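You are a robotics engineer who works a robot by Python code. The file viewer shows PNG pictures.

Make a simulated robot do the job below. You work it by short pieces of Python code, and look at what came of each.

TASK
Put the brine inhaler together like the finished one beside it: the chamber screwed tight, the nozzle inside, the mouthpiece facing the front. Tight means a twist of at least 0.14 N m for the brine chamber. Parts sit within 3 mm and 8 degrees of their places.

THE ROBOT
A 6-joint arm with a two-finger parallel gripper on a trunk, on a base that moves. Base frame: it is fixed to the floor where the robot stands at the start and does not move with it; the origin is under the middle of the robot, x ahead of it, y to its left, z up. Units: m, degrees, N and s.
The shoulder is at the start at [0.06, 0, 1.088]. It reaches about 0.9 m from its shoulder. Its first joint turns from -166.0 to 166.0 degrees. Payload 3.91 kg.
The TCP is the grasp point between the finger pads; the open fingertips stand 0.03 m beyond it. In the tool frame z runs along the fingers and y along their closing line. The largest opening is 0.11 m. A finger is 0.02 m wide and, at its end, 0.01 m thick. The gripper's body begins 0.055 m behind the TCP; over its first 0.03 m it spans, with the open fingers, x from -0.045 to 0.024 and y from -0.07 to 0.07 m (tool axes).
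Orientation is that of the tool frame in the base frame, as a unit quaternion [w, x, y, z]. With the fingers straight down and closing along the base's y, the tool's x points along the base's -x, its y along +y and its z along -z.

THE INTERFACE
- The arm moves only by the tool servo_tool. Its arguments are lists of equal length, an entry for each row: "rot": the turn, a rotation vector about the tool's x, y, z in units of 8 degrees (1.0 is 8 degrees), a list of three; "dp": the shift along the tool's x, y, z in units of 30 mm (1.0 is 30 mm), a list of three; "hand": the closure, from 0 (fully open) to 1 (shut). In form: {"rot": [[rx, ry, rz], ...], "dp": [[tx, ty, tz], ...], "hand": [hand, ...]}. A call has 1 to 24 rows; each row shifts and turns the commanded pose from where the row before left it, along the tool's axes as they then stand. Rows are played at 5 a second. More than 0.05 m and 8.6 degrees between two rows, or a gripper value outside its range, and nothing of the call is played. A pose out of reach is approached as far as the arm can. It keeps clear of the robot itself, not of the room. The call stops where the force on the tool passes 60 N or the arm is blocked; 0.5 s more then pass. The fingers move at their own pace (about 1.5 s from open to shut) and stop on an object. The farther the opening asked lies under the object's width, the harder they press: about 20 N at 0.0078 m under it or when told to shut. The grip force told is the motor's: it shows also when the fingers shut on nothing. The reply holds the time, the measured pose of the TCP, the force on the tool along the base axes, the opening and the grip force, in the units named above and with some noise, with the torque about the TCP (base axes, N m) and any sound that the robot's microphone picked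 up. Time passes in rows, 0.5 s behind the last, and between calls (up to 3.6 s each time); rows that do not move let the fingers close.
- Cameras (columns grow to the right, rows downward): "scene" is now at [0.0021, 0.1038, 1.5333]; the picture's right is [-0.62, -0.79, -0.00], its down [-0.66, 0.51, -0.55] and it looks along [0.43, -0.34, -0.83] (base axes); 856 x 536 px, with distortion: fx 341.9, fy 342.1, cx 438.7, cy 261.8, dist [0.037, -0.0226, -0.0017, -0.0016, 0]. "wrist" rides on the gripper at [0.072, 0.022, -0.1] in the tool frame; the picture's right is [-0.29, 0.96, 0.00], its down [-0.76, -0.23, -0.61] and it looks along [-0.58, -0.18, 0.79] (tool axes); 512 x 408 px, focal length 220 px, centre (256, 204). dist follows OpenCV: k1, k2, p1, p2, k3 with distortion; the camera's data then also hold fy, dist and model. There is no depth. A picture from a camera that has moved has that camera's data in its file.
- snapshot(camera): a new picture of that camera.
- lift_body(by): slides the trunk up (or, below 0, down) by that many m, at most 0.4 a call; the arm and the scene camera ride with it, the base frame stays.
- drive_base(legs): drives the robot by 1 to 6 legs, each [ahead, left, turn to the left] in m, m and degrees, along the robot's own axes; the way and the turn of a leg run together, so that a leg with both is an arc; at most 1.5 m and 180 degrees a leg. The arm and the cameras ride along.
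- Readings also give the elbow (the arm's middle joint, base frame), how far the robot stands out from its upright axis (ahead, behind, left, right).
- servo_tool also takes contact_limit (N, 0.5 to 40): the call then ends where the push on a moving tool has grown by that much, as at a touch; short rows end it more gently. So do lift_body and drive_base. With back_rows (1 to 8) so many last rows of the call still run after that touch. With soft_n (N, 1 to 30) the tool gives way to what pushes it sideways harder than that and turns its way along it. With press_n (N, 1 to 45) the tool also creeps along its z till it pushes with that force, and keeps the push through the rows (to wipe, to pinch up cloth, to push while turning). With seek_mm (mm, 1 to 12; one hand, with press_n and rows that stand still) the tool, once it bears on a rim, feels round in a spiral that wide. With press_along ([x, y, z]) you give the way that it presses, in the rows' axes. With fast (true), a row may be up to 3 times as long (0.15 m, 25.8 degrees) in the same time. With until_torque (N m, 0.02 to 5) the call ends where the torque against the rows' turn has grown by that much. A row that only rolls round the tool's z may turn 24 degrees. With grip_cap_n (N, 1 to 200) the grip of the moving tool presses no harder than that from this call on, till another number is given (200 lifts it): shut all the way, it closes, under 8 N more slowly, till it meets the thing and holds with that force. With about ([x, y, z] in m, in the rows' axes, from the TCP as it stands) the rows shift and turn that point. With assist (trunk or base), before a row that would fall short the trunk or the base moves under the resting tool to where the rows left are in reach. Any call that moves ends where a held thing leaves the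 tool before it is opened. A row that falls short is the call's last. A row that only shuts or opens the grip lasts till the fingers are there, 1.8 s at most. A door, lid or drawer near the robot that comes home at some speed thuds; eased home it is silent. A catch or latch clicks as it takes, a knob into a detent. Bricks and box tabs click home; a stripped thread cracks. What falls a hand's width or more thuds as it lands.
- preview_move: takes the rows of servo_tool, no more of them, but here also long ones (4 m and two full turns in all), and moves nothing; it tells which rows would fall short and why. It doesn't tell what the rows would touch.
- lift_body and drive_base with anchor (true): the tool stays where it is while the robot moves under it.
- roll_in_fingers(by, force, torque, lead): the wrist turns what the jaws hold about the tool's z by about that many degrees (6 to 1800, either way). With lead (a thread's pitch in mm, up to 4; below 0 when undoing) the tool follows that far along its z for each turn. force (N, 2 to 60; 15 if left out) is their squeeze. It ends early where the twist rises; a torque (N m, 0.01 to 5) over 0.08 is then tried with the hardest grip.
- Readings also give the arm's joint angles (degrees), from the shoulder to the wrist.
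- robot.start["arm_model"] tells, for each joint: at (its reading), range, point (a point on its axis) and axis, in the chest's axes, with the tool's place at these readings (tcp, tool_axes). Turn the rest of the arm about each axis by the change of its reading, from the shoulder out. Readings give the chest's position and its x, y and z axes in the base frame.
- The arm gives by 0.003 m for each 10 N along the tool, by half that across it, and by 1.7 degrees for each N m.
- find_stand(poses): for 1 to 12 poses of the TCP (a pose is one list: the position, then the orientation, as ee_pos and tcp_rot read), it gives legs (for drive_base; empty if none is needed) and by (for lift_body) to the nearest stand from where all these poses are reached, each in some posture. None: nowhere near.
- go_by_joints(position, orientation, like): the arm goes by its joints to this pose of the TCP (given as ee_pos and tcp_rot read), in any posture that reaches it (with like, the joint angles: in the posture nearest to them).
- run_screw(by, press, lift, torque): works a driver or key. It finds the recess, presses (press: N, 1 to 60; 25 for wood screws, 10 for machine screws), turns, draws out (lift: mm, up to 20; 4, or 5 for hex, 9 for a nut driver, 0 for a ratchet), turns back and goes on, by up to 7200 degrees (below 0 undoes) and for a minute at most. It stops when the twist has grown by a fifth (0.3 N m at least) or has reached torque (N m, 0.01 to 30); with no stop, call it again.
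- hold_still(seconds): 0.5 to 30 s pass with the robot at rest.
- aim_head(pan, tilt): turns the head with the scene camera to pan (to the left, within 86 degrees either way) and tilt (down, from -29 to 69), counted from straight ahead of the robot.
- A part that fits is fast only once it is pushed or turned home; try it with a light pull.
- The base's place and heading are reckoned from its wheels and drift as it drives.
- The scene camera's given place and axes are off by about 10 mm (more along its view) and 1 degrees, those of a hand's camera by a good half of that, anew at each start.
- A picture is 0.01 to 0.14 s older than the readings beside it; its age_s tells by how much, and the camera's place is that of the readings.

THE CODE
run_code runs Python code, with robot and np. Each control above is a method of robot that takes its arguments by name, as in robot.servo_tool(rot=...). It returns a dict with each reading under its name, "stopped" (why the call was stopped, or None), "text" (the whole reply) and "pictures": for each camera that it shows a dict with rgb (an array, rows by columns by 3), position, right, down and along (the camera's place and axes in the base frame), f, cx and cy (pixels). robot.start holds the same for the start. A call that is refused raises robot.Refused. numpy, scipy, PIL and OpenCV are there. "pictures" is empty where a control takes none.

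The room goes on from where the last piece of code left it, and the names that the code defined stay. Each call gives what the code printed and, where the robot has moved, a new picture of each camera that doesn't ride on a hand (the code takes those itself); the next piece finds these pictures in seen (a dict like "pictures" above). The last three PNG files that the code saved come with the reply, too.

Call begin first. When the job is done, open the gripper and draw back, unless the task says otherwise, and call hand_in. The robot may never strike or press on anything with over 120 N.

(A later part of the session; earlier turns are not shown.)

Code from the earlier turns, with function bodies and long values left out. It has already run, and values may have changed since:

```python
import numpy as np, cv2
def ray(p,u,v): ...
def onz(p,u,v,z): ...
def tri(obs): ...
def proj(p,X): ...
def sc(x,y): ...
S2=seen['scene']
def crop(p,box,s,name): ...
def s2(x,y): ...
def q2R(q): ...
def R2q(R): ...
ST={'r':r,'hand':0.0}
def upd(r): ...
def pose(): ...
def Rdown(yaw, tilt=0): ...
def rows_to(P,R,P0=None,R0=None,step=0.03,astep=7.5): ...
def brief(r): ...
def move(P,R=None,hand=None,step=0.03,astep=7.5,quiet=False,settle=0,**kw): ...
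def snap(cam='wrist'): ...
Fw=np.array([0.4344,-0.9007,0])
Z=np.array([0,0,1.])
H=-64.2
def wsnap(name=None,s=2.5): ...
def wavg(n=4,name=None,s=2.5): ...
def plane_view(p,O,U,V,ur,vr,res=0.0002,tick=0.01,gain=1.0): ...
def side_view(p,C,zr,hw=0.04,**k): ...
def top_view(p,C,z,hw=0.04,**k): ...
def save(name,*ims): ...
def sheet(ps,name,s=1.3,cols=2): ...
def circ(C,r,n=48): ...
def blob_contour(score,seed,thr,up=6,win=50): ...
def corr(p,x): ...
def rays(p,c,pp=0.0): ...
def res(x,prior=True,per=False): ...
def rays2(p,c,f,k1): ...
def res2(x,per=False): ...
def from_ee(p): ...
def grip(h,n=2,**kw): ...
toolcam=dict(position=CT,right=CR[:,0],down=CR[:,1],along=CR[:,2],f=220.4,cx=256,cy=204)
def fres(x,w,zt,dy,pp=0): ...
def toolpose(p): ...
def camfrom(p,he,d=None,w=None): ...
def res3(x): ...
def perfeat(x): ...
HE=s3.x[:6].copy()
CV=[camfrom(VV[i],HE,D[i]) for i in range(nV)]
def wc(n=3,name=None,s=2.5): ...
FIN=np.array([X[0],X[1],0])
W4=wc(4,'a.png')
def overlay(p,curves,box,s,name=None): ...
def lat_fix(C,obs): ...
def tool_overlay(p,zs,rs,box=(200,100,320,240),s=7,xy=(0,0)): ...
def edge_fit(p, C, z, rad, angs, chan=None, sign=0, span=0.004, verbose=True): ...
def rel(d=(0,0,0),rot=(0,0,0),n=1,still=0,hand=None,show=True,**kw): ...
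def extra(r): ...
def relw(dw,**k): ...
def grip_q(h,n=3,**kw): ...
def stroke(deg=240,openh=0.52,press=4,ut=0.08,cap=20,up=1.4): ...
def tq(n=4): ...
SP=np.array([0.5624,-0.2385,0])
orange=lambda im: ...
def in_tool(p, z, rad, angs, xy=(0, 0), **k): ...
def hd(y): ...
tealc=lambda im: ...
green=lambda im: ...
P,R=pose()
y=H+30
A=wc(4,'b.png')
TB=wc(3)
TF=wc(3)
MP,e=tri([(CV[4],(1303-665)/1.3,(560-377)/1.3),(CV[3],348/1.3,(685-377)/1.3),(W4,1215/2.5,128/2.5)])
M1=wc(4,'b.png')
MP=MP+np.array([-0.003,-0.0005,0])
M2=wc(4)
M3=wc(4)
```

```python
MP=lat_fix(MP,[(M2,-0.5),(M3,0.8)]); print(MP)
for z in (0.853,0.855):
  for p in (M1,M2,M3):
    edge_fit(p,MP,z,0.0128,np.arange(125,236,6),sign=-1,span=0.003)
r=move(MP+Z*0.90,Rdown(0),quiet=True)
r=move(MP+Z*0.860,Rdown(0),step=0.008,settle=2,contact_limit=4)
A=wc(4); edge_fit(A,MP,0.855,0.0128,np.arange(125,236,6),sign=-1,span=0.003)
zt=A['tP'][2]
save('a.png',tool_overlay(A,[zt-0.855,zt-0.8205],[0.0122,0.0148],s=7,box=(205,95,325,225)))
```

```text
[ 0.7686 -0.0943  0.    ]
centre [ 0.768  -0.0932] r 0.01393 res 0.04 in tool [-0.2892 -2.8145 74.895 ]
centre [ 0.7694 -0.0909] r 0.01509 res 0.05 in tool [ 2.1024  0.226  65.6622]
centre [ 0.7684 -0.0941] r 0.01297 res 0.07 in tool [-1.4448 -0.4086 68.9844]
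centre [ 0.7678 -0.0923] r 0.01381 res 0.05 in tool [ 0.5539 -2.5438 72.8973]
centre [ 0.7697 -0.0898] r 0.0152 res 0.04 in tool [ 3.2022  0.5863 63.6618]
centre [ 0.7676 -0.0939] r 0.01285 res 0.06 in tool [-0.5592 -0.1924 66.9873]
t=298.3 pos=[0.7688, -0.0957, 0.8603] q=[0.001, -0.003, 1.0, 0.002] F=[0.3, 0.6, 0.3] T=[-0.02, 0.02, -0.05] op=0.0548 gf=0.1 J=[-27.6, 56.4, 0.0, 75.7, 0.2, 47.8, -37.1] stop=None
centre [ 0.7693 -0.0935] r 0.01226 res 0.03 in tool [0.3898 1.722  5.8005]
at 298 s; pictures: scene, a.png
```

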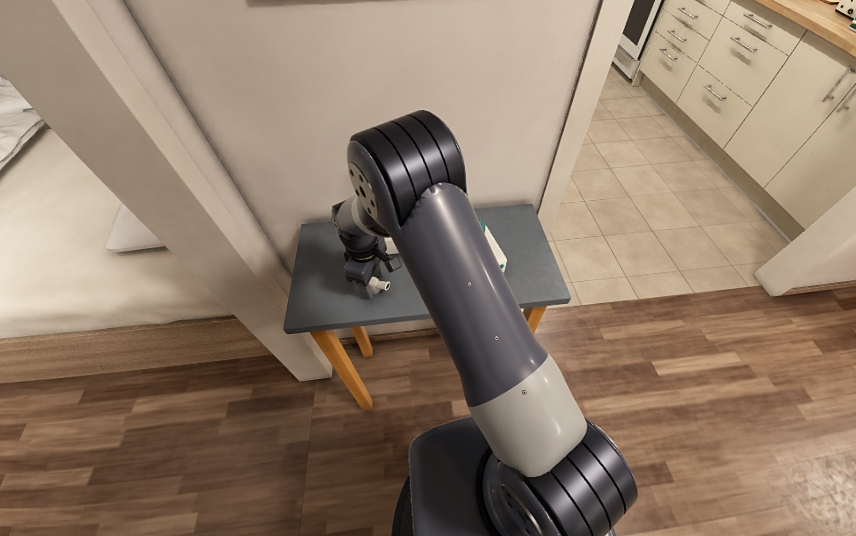

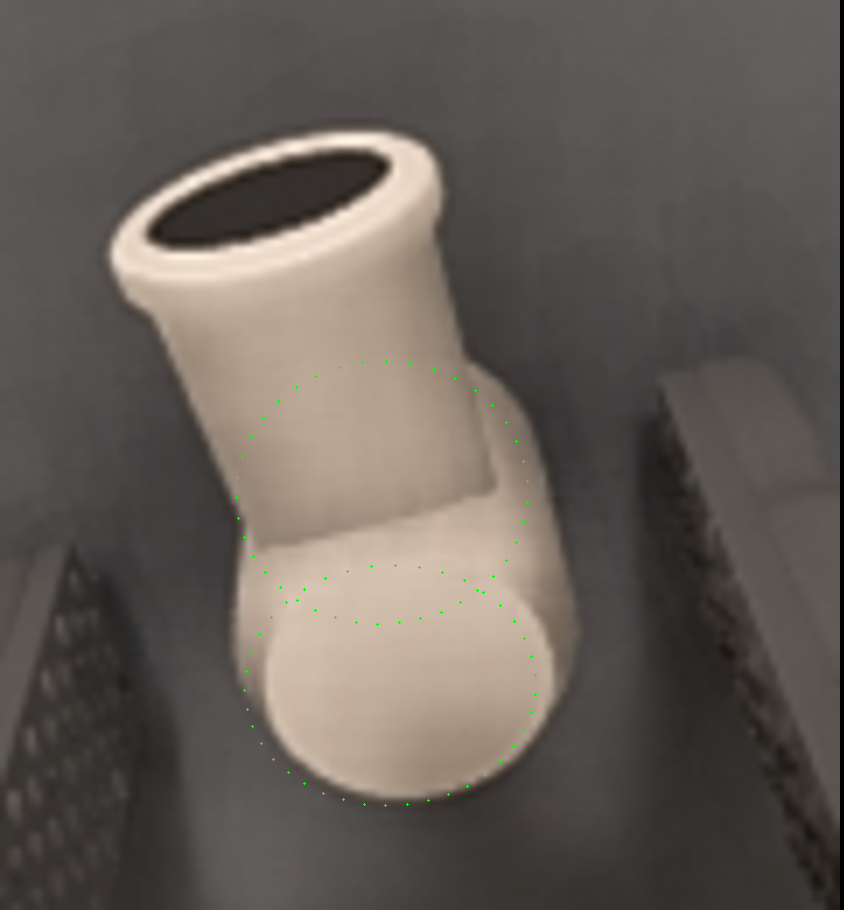

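```python
r=rel((0.6,1.5,0),still=2)
r=grip(0.68,2); r=grip(1.0,4,grip_cap_n=18)
A=wc(4); Zm=A['tP'][2]; zM=Zm-0.820; print(zM)
c=in_tool(A,Zm-0.856,0.0122,np.arange(120,241,6),sign=-1,span=0.003)
def tool_top(p,z,hw=0.05,res=0.00016):
    q=corr(toolcam,HE); q['rgb']=p['rgb']
    return plane_view(q,[0,0,z],[0,1,0],[1,0,0],(-hw*0.6,hw*0.6),(-0.025,hw+0.005),res=res)
P,R=pose()
r=move(P+Z*0.19,R,step=0.025,quiet=True)
YF=128.3-180
r=move(SP+Z*(0.995+zM),Rdown(YF),step=0.02,settle=2)
B=wc(4)
c=in_tool(B,Zm-0.856,0.0122,np.arange(120,241,6),sign=-1,span=0.003)
c=edge_fit(B,SP,0.8915,0.0261,np.arange(-90,91,5),sign=1)
zt=B['tP'][2]
save('a.png',tool_overlay(B,[zt-0.8915,zt-0.928,zt-0.9835],[0.026,0.0245,0.0105],s=6,box=(195,70,325,235)),tool_top(B,Zm-0.856,res=0.0001))
```

```text
t=299.0 pos=[0.7688, -0.0937, 0.8602] q=[0.001, -0.003, 1.0, 0.002] F=[0.6, -0.3, 0.6] T=[0.03, 0.03, 0.0] op=0.0548 gf=0.0 J=[-27.6, 56.4, 0.0, 76.0, 0.2, 47.6, -37.1] stop=None
    mean force: [-0.21, 0.2, 0.02]
t=300.0 pos=[0.7688, -0.0933, 0.8604] q=[0.0, -0.003, 1.0, 0.002] F=[-0.5, -0.3, -0.3] T=[-0.02, 0.02, 0.02] op=0.0351 gf=0.0 J=[-27.6, 56.3, 0.0, 76.0, 0.2, 47.7, -37.0] stop=None
t=301.4 pos=[0.769, -0.0937, 0.8605] q=[-0.001, -0.002, 1.0, 0.001] F=[-0.4, -0.9, -0.3] T=[0.02, 0.0, -0.01] op=0.0291 gf=17.0 J=[-27.6, 56.4, 0.0, 75.8, 0.1, 47.9, -36.9] stop=None
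0.040138827962100554
centre [0.0002 0.0001] r 0.01227 res 0.03 in tool [0.233  0.0905 4.1388]
t=307.1 pos=[0.5631, -0.2383, 1.0354] q=[0.0, 0.435, 0.9, -0.002] F=[-0.1, -0.4, -0.4] T=[0.0, 0.0, -0.03] op=0.0291 gf=17.0 J=[1.0, 37.2, 0.0, 75.1, 0.0, 67.5, -13.6] stop=None
centre [-0.0013  0.0006] r 0.01076 res 0.15 in tool [-1.2749  0.5501  4.1388]
centre [ 0.5627 -0.2386] r 0.02558 res 0.07 in tool [  0.4028  -0.2207 144.1813]
at 307 s; pictures: scene, a.png
```

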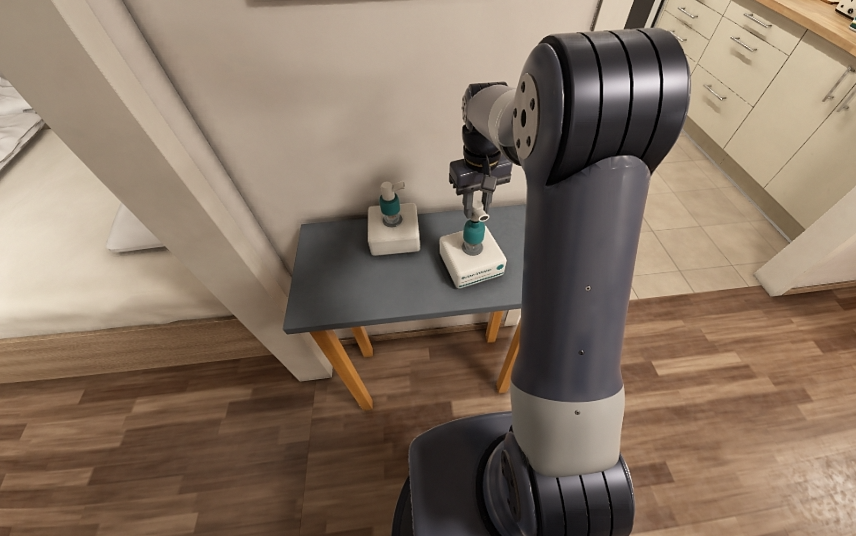

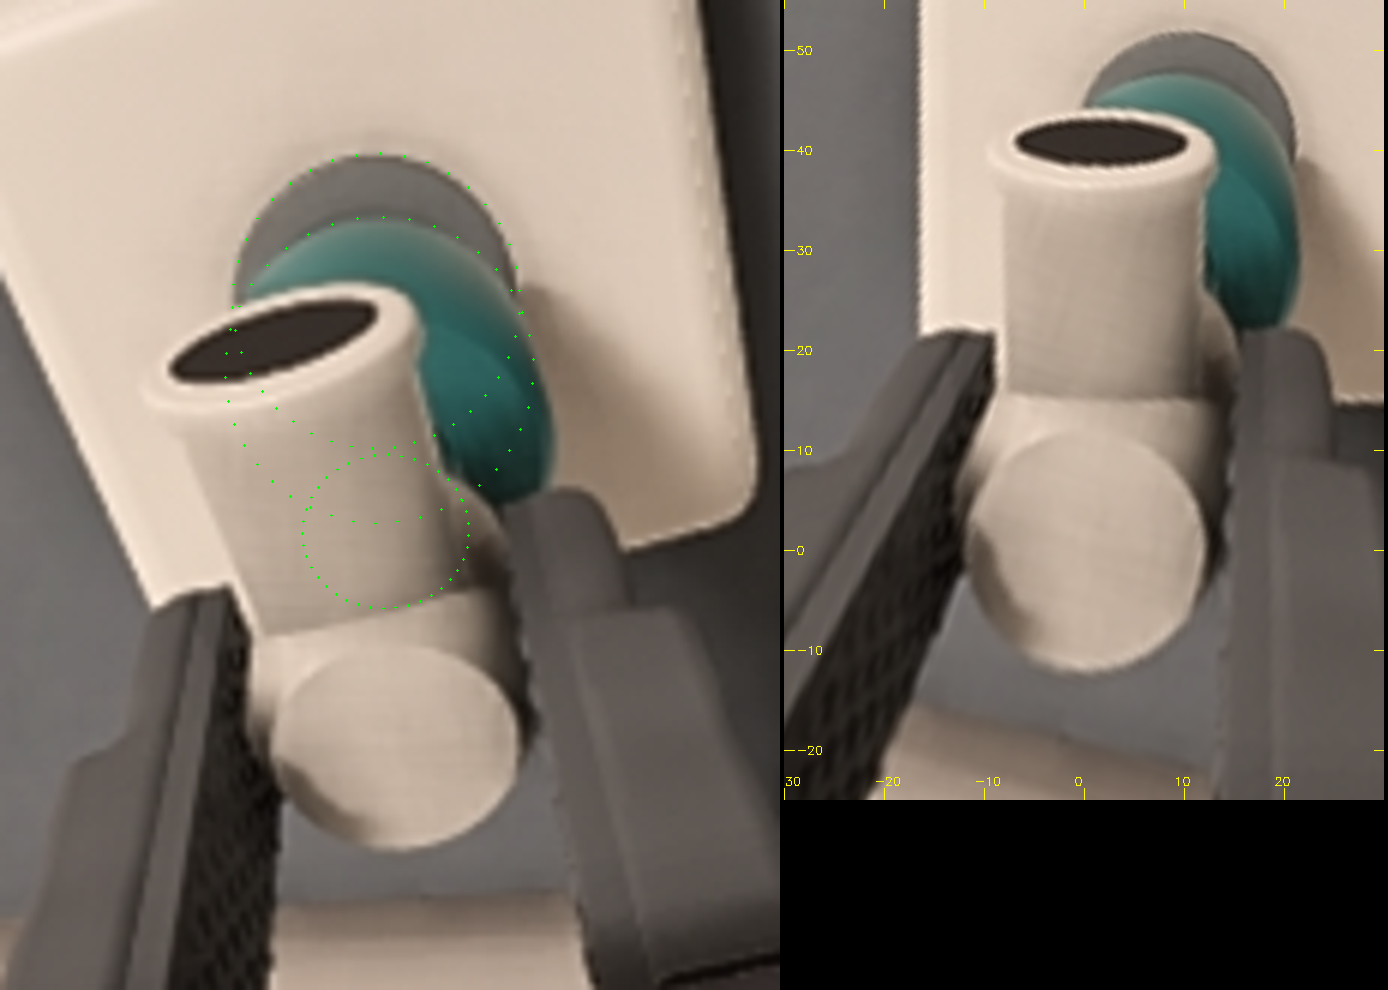

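```python
r=rel((0,-0.2,8),n=4,still=2)
B=wc(3); c=edge_fit(B,SP,0.8915,0.0261,np.arange(-60,61,5),sign=1)
r=rel((0,0,21),n=21,contact_limit=4)
print(tq(2), 'bottom z',ST['r']['ee_pos'][2]-zM)
B=wc(4); c=edge_fit(B,SP,0.8915,0.0261,np.arange(-60,61,5),sign=1)
zt=B['tP'][2]
save('a.png',tool_overlay(B,[zt-0.8915],[0.026],s=6,box=(195,70,325,235)),tool_top(B,Zm-0.856,res=0.0001))
```

```text
t=308.4 pos=[0.5623, -0.2367, 1.028] q=[0.0, 0.435, 0.9, -0.002] F=[0.2, 0.1, -0.1] T=[0.0, -0.02, 0.02] op=0.0291 gf=17.0 J=[1.0, 37.7, 0.0, 75.8, 0.0, 66.4, -13.6] stop=None
    mean force: [-0.14, -0.28, -0.33]
centre [ 0.5622 -0.2377] r 0.0257 res 0.05 in tool [ -0.1694  -0.4227 136.3075]
t=311.9 pos=[0.5616, -0.2378, 1.0162] q=[0.0, 0.435, 0.9, -0.001] F=[-1.3, -1.3, -1.1] T=[-0.05, 0.06, 0.04] op=0.0291 gf=16.6 J=[1.0, 38.6, 0.0, 76.5, -0.1, 64.7, -13.5] stop=stopped in row 15: the force on the tool changed by as much as was asked; the commanded pose now lies on the row's line, as far along as the tool got
(array([-0.055,  0.07 ,  0.01 ]), array([-2.05, -0.7 , -1.4 ])) bottom z 0.9760611720378994
centre [ 0.5617 -0.2381] r 0.02564 res 0.06 in tool [ -0.1142  -0.0889 124.4875]
at 313 s; pictures: scene, a.png
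```

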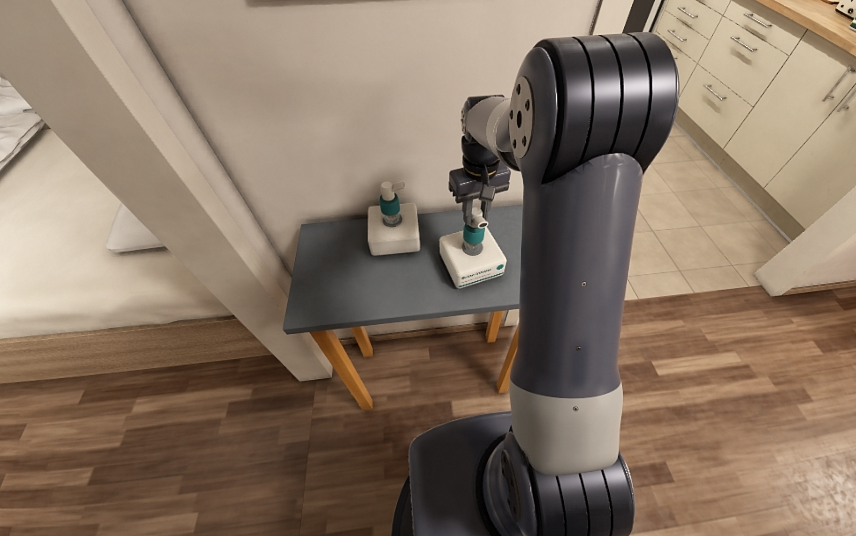

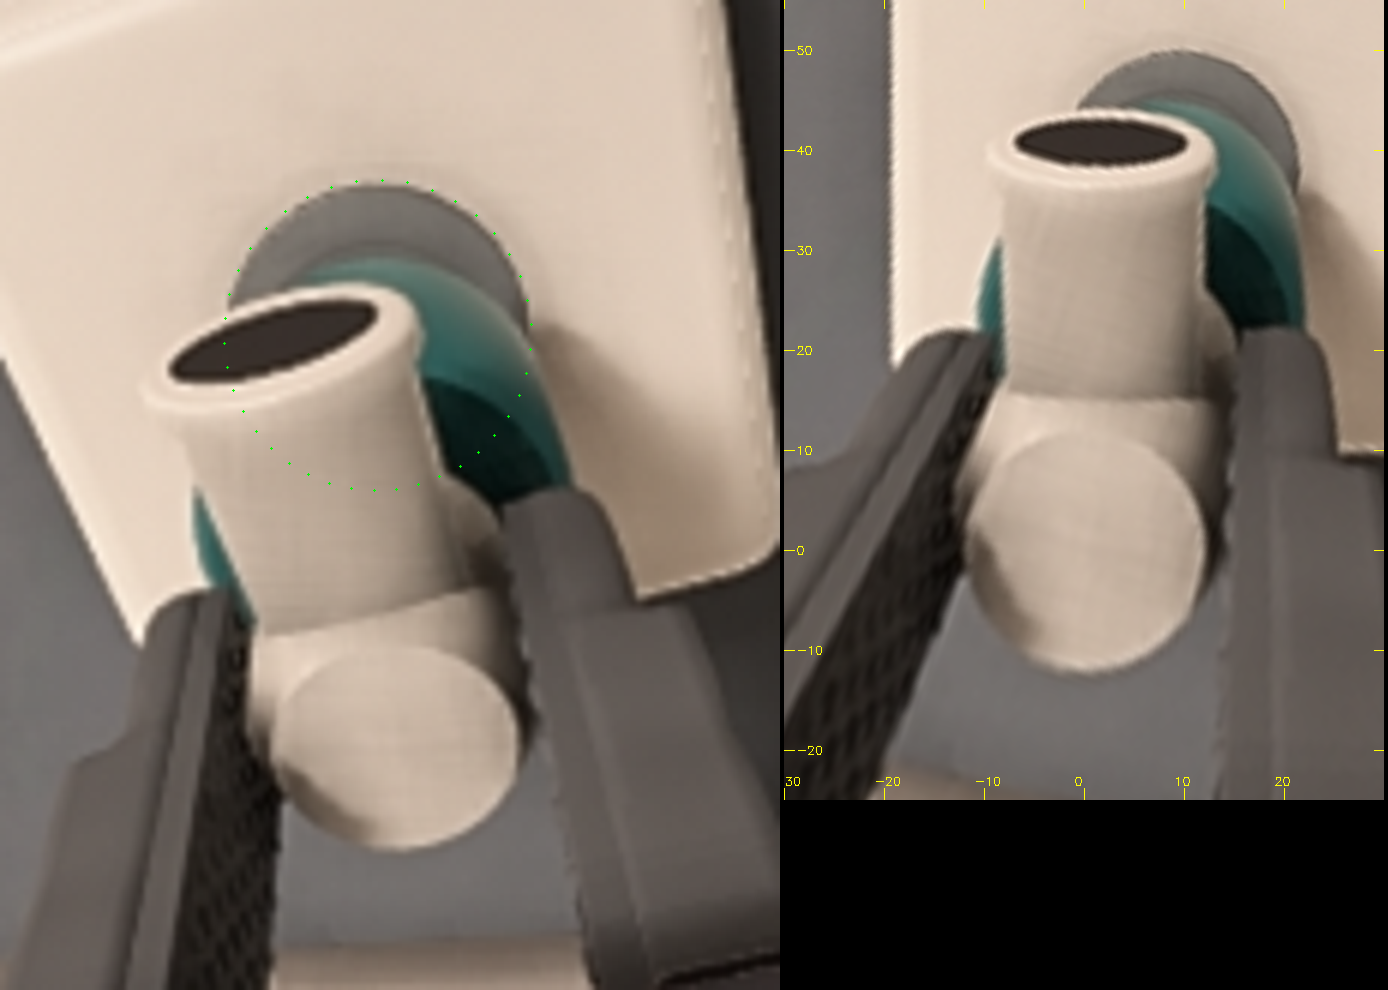

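```python
r=rel(n=1,still=10,press_n=10)
print('bottom z',r['ee_pos'][2]-zM)
B=wc(3)
save('a.png',tool_top(B,Zm-0.856,res=0.0001))
```

```text
t=315.3 pos=[0.5612, -0.2381, 1.0101] q=[0.001, 0.435, 0.9, -0.002] F=[-2.4, -1.1, 8.9] T=[-0.03, 0.07, 0.01] op=0.0291 gf=17.1 J=[1.0, 39.1, 0.0, 76.8, -0.1, 63.8, -13.5] stop=None
    mean force: [-1.78, -0.57, 7.16]
    heard: snap
bottom z 0.9699611720378994
at 315 s; pictures: scene, a.png
```

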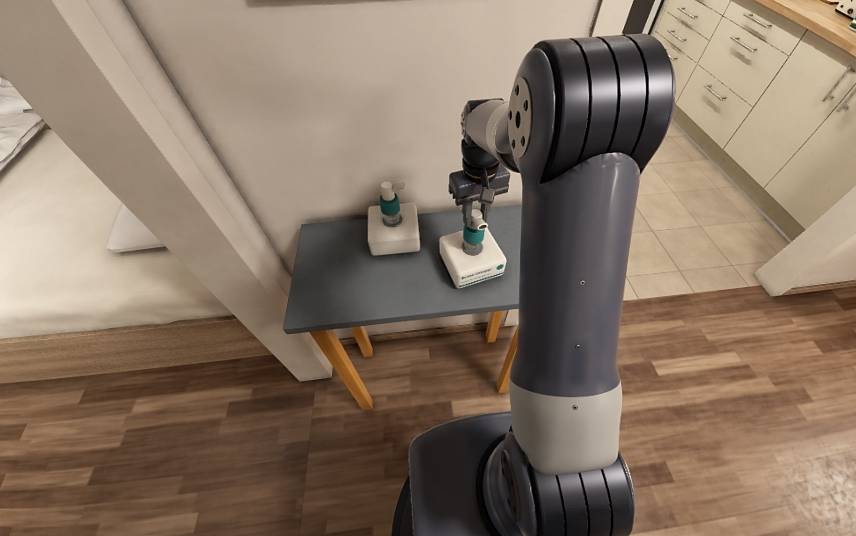

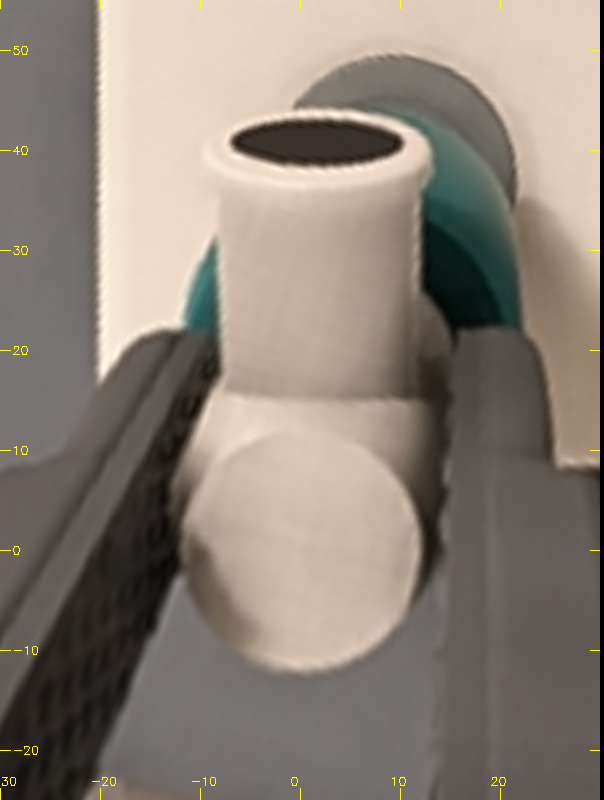

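```python
for k in range(7):
    r=rel((0,0,-(2.5 if k==0 else 0.8)),n=1,still=3)
    if r['mean force'][2]<-2.2 or r['ee_pos'][2]>1.0115: break
print('bottom z',r['ee_pos'][2]-zM)
```

```text
t=316.2 pos=[0.5612, -0.2382, 1.0101] q=[0.001, 0.435, 0.9, -0.002] F=[-0.8, -1.4, 3.3] T=[-0.01, 0.03, -0.03] op=0.0291 gf=16.5 J=[1.0, 39.1, 0.0, 76.9, -0.1, 63.8, -13.5] stop=None
    mean force: [-1.65, -1.08, 3.25]
t=317.1 pos=[0.5612, -0.2381, 1.0101] q=[0.001, 0.435, 0.9, -0.002] F=[-2.2, -1.0, 3.7] T=[-0.07, 0.06, 0.0] op=0.0291 gf=16.7 J=[1.0, 39.1, 0.0, 76.9, -0.1, 63.8, -13.5] stop=None
    mean force: [-1.92, -1.24, 3.91]
t=318.0 pos=[0.5612, -0.2381, 1.0101] q=[0.002, 0.435, 0.9, -0.001] F=[-1.3, -2.2, 1.5] T=[-0.06, 0.06, 0.01] op=0.0291 gf=17.1 J=[1.0, 39.0, 0.0, 76.9, -0.1, 63.9, -13.5] stop=None
    mean force: [-1.32, -1.11, 1.71]
t=318.9 pos=[0.5612, -0.2382, 1.0102] q=[0.001, 0.435, 0.9, -0.001] F=[-1.9, -2.1, -0.6] T=[-0.03, 0.02, 0.0] op=0.0291 gf=17.3 J=[1.0, 39.0, 0.0, 76.8, -0.1, 63.9, -13.5] stop=None
    mean force: [-1.82, -1.66, -0.46]
t=319.8 pos=[0.5612, -0.2382, 1.0102] q=[0.001, 0.435, 0.9, -0.001] F=[-1.7, -1.8, -1.1] T=[-0.03, 0.06, 0.02] op=0.0291 gf=17.1 J=[1.0, 39.1, 0.0, 76.8, -0.1, 63.9, -13.5] stop=None
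    mean force: [-1.68, -1.14, -0.74]
t=320.7 pos=[0.5613, -0.2382, 1.0102] q=[0.0, 0.435, 0.9, 0.0] F=[-1.6, -1.8, -4.1] T=[-0.01, 0.1, 0.0] op=0.0291 gf=17.4 J=[1.0, 39.1, 0.0, 76.8, -0.1, 64.0, -13.5] stop=None
    mean force: [-1.83, -1.27, -3.46]
bottom z 0.9700611720378994
at 321 s; pictures: scene
```

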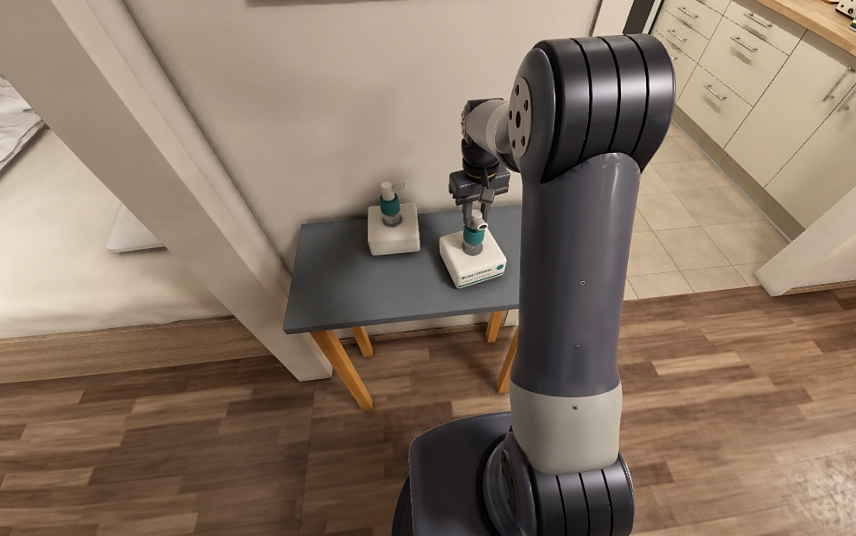

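```python
r=rel((0,0,1.5),n=1,still=2)
r=grip(0.25,3)
P,R=pose()
r=move(P+Z*0.08,R,step=0.015,settle=2,quiet=True)
TA=wc(4)
y=H+30
r=move(SP-0.13*hd(y)+Z*1.08,Rdown(y,15),hand=0.0,quiet=True)
r=move(SP-0.125*hd(y)+Z*0.99,Rdown(y,45),step=0.02,settle=2)
A=wc(4,'b.png')
save('a.png',side_view(CV[8],FIN,(0.87,1.02),hw=0.045,res=0.00016),side_view(A,SP,(0.87,1.02),hw=0.045,res=0.00016))
u=hd(128.3); v=np.cross(u,Z)
uf=hd(205); vf=np.cross(uf,Z)
save('c.png',plane_view(TF,FIN+Z*1.005,vf,uf,(-0.06,0.06),(-0.05,0.08),res=0.0002),plane_view(TA,SP+Z*1.005,v,u,(-0.06,0.06),(-0.05,0.08),res=0.0002))
```

```text
t=321.4 pos=[0.5613, -0.2382, 1.0102] q=[0.001, 0.435, 0.9, -0.001] F=[-2.8, -0.8, -0.5] T=[-0.02, 0.06, -0.02] op=0.0291 gf=17.6 J=[1.0, 39.1, 0.0, 76.8, -0.1, 64.0, -13.5] stop=None
    mean force: [-1.78, -1.03, -1.62]
t=323.2 pos=[0.5615, -0.2378, 1.01] q=[-0.001, 0.435, 0.9, -0.001] F=[0.4, -0.2, 0.1] T=[0.02, 0.0, -0.01] op=0.0821 gf=0.0 J=[0.9, 39.1, 0.0, 76.8, -0.2, 64.1, -13.4] stop=None
t=327.9 pos=[0.4597, -0.1681, 0.99] q=[0.368, 0.273, 0.882, -0.111] F=[-0.4, 0.4, -0.4] T=[0.01, -0.01, -0.04] op=0.1101 gf=0.0 J=[28.6, 26.1, 0.0, 119.2, 80.8, 38.0, -127.3] stop=None
at 328 s; pictures: scene, b.png, a.png, c.png
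```

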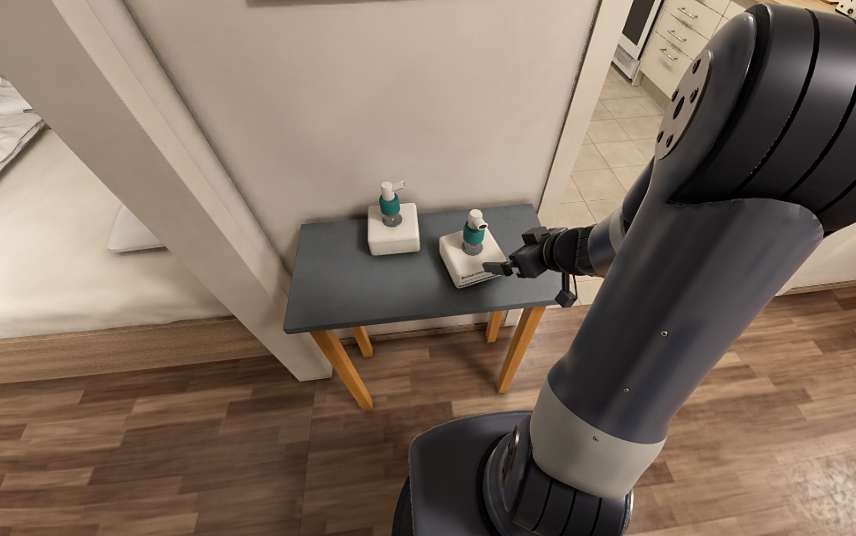

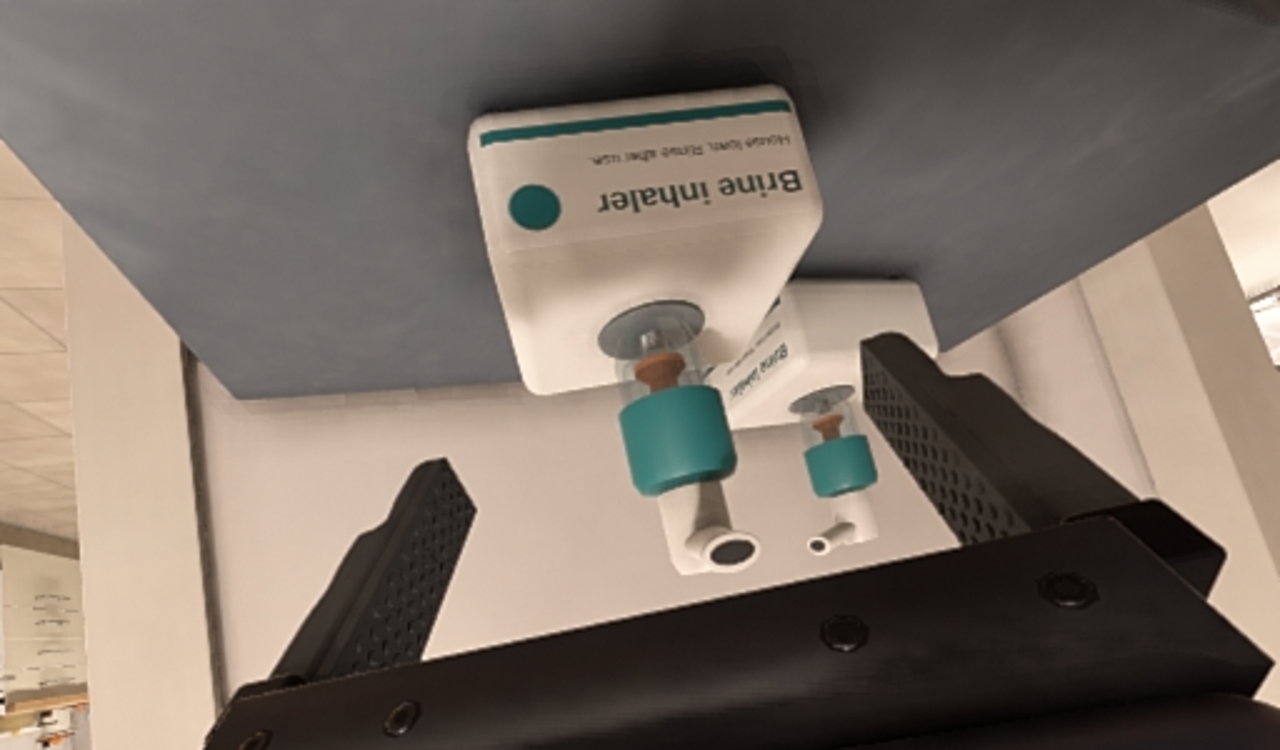

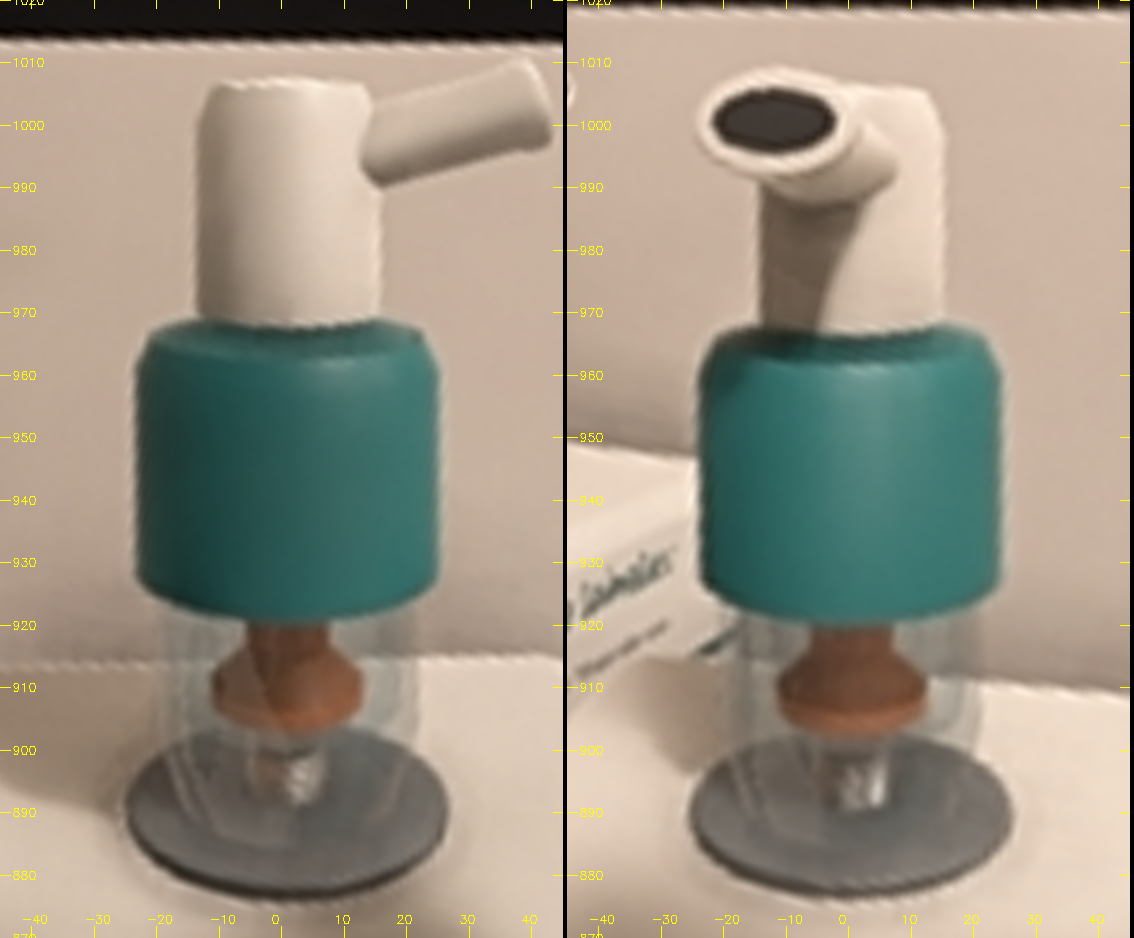

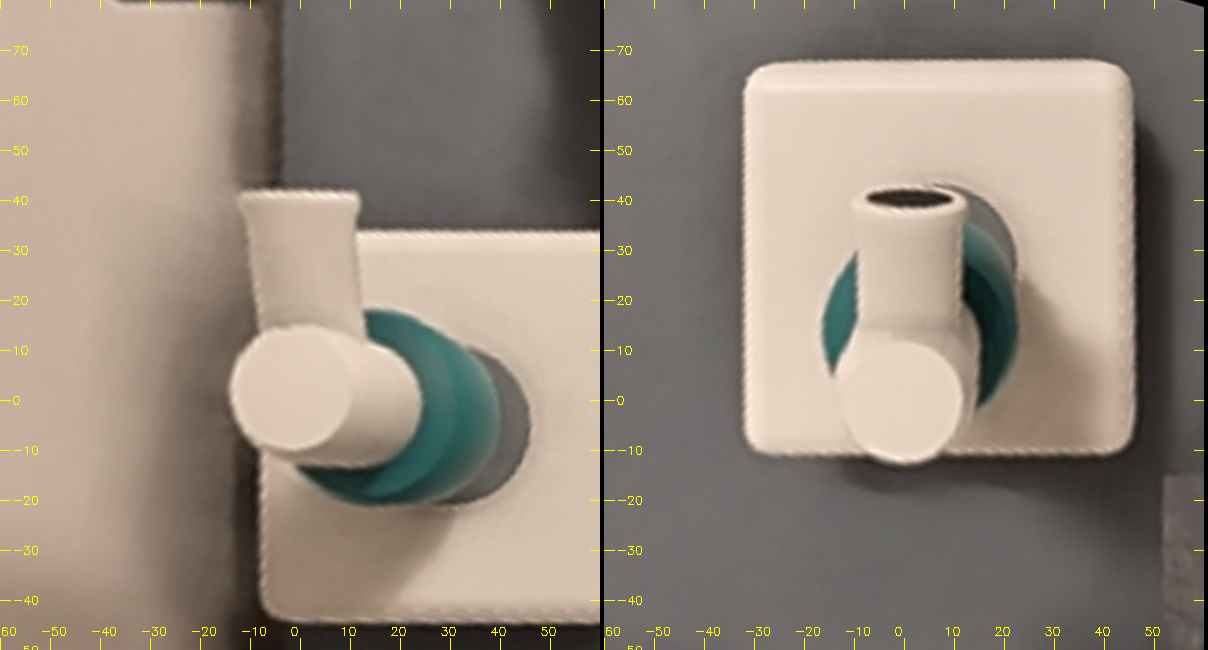

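```python
r=move(SP-0.20*hd(y)+Z*1.08,Rdown(y,15),step=0.02,quiet=True)
r=move(SP-0.26*hd(y+10)+Z*1.14,Rdown(y,0),step=0.02,settle=1)
s=robot.snapshot(camera='scene')['pictures']['scene']
save('a.png',np.array(crop(S2,(340,160,560,320),3,'t.png')),np.array(crop(s,(340,160,560,320),3,'t.png')))
```

```text
t=331.7 pos=[0.327, -0.1314, 1.1413] q=[-0.001, 0.295, 0.955, 0.0] F=[0.0, -0.8, 0.1] T=[0.03, 0.0, -0.02] op=0.1101 gf=0.0 J=[30.1, 8.6, 0.0, 94.6, -0.2, 76.8, -60.1] stop=None
at 332 s; pictures: scene, t.png, a.png
```

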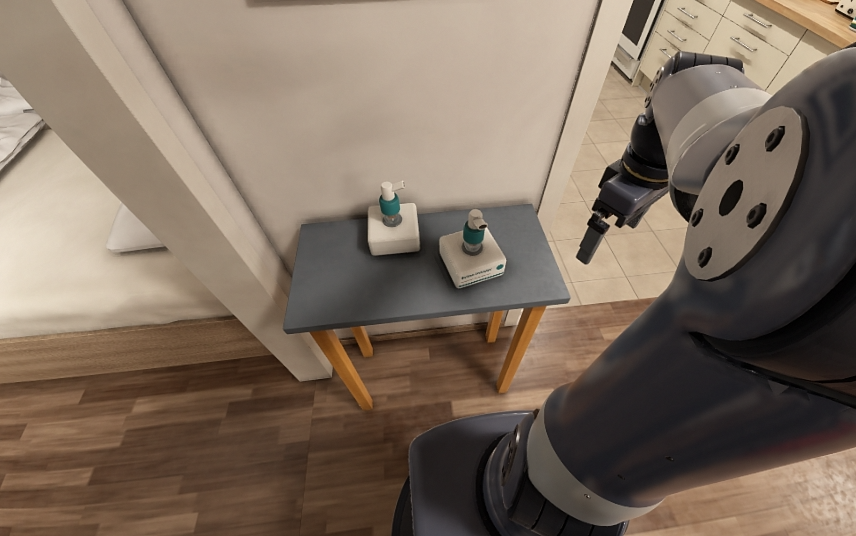

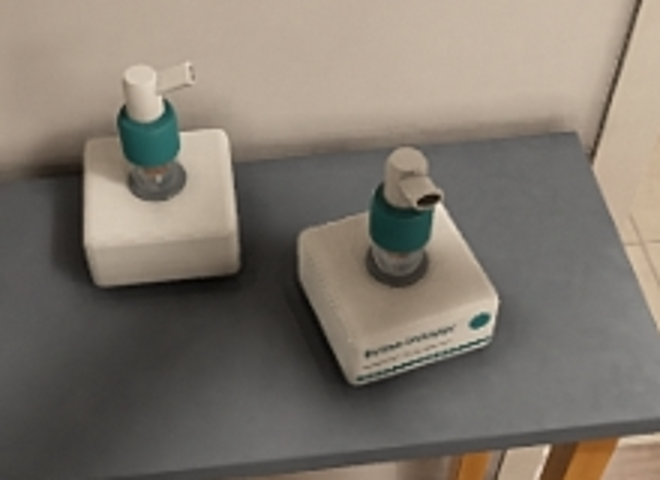

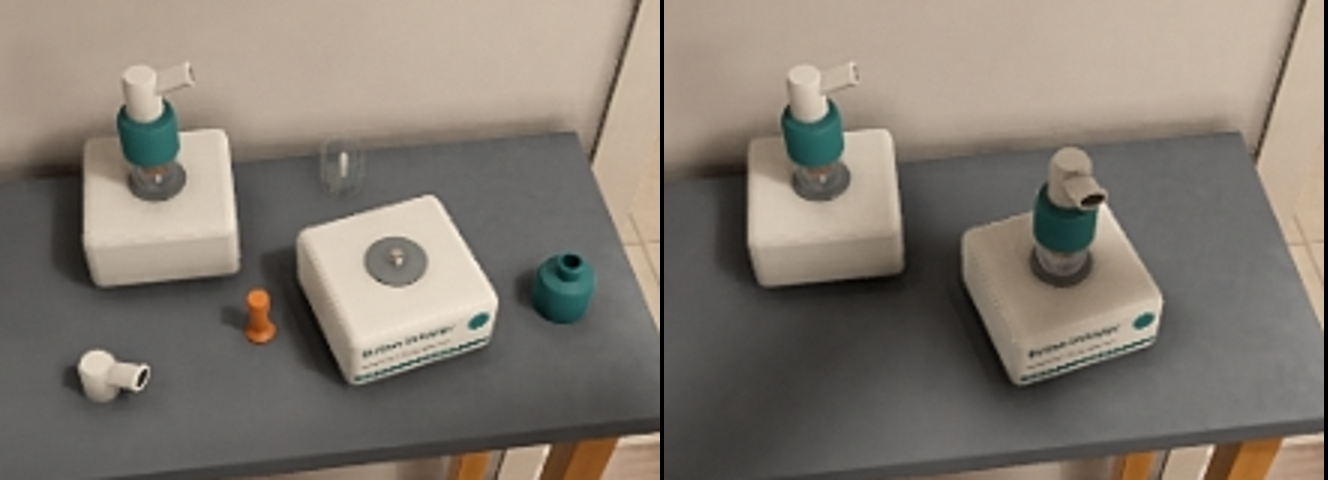

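Request:
hand_in()

```text
Handed in.
```

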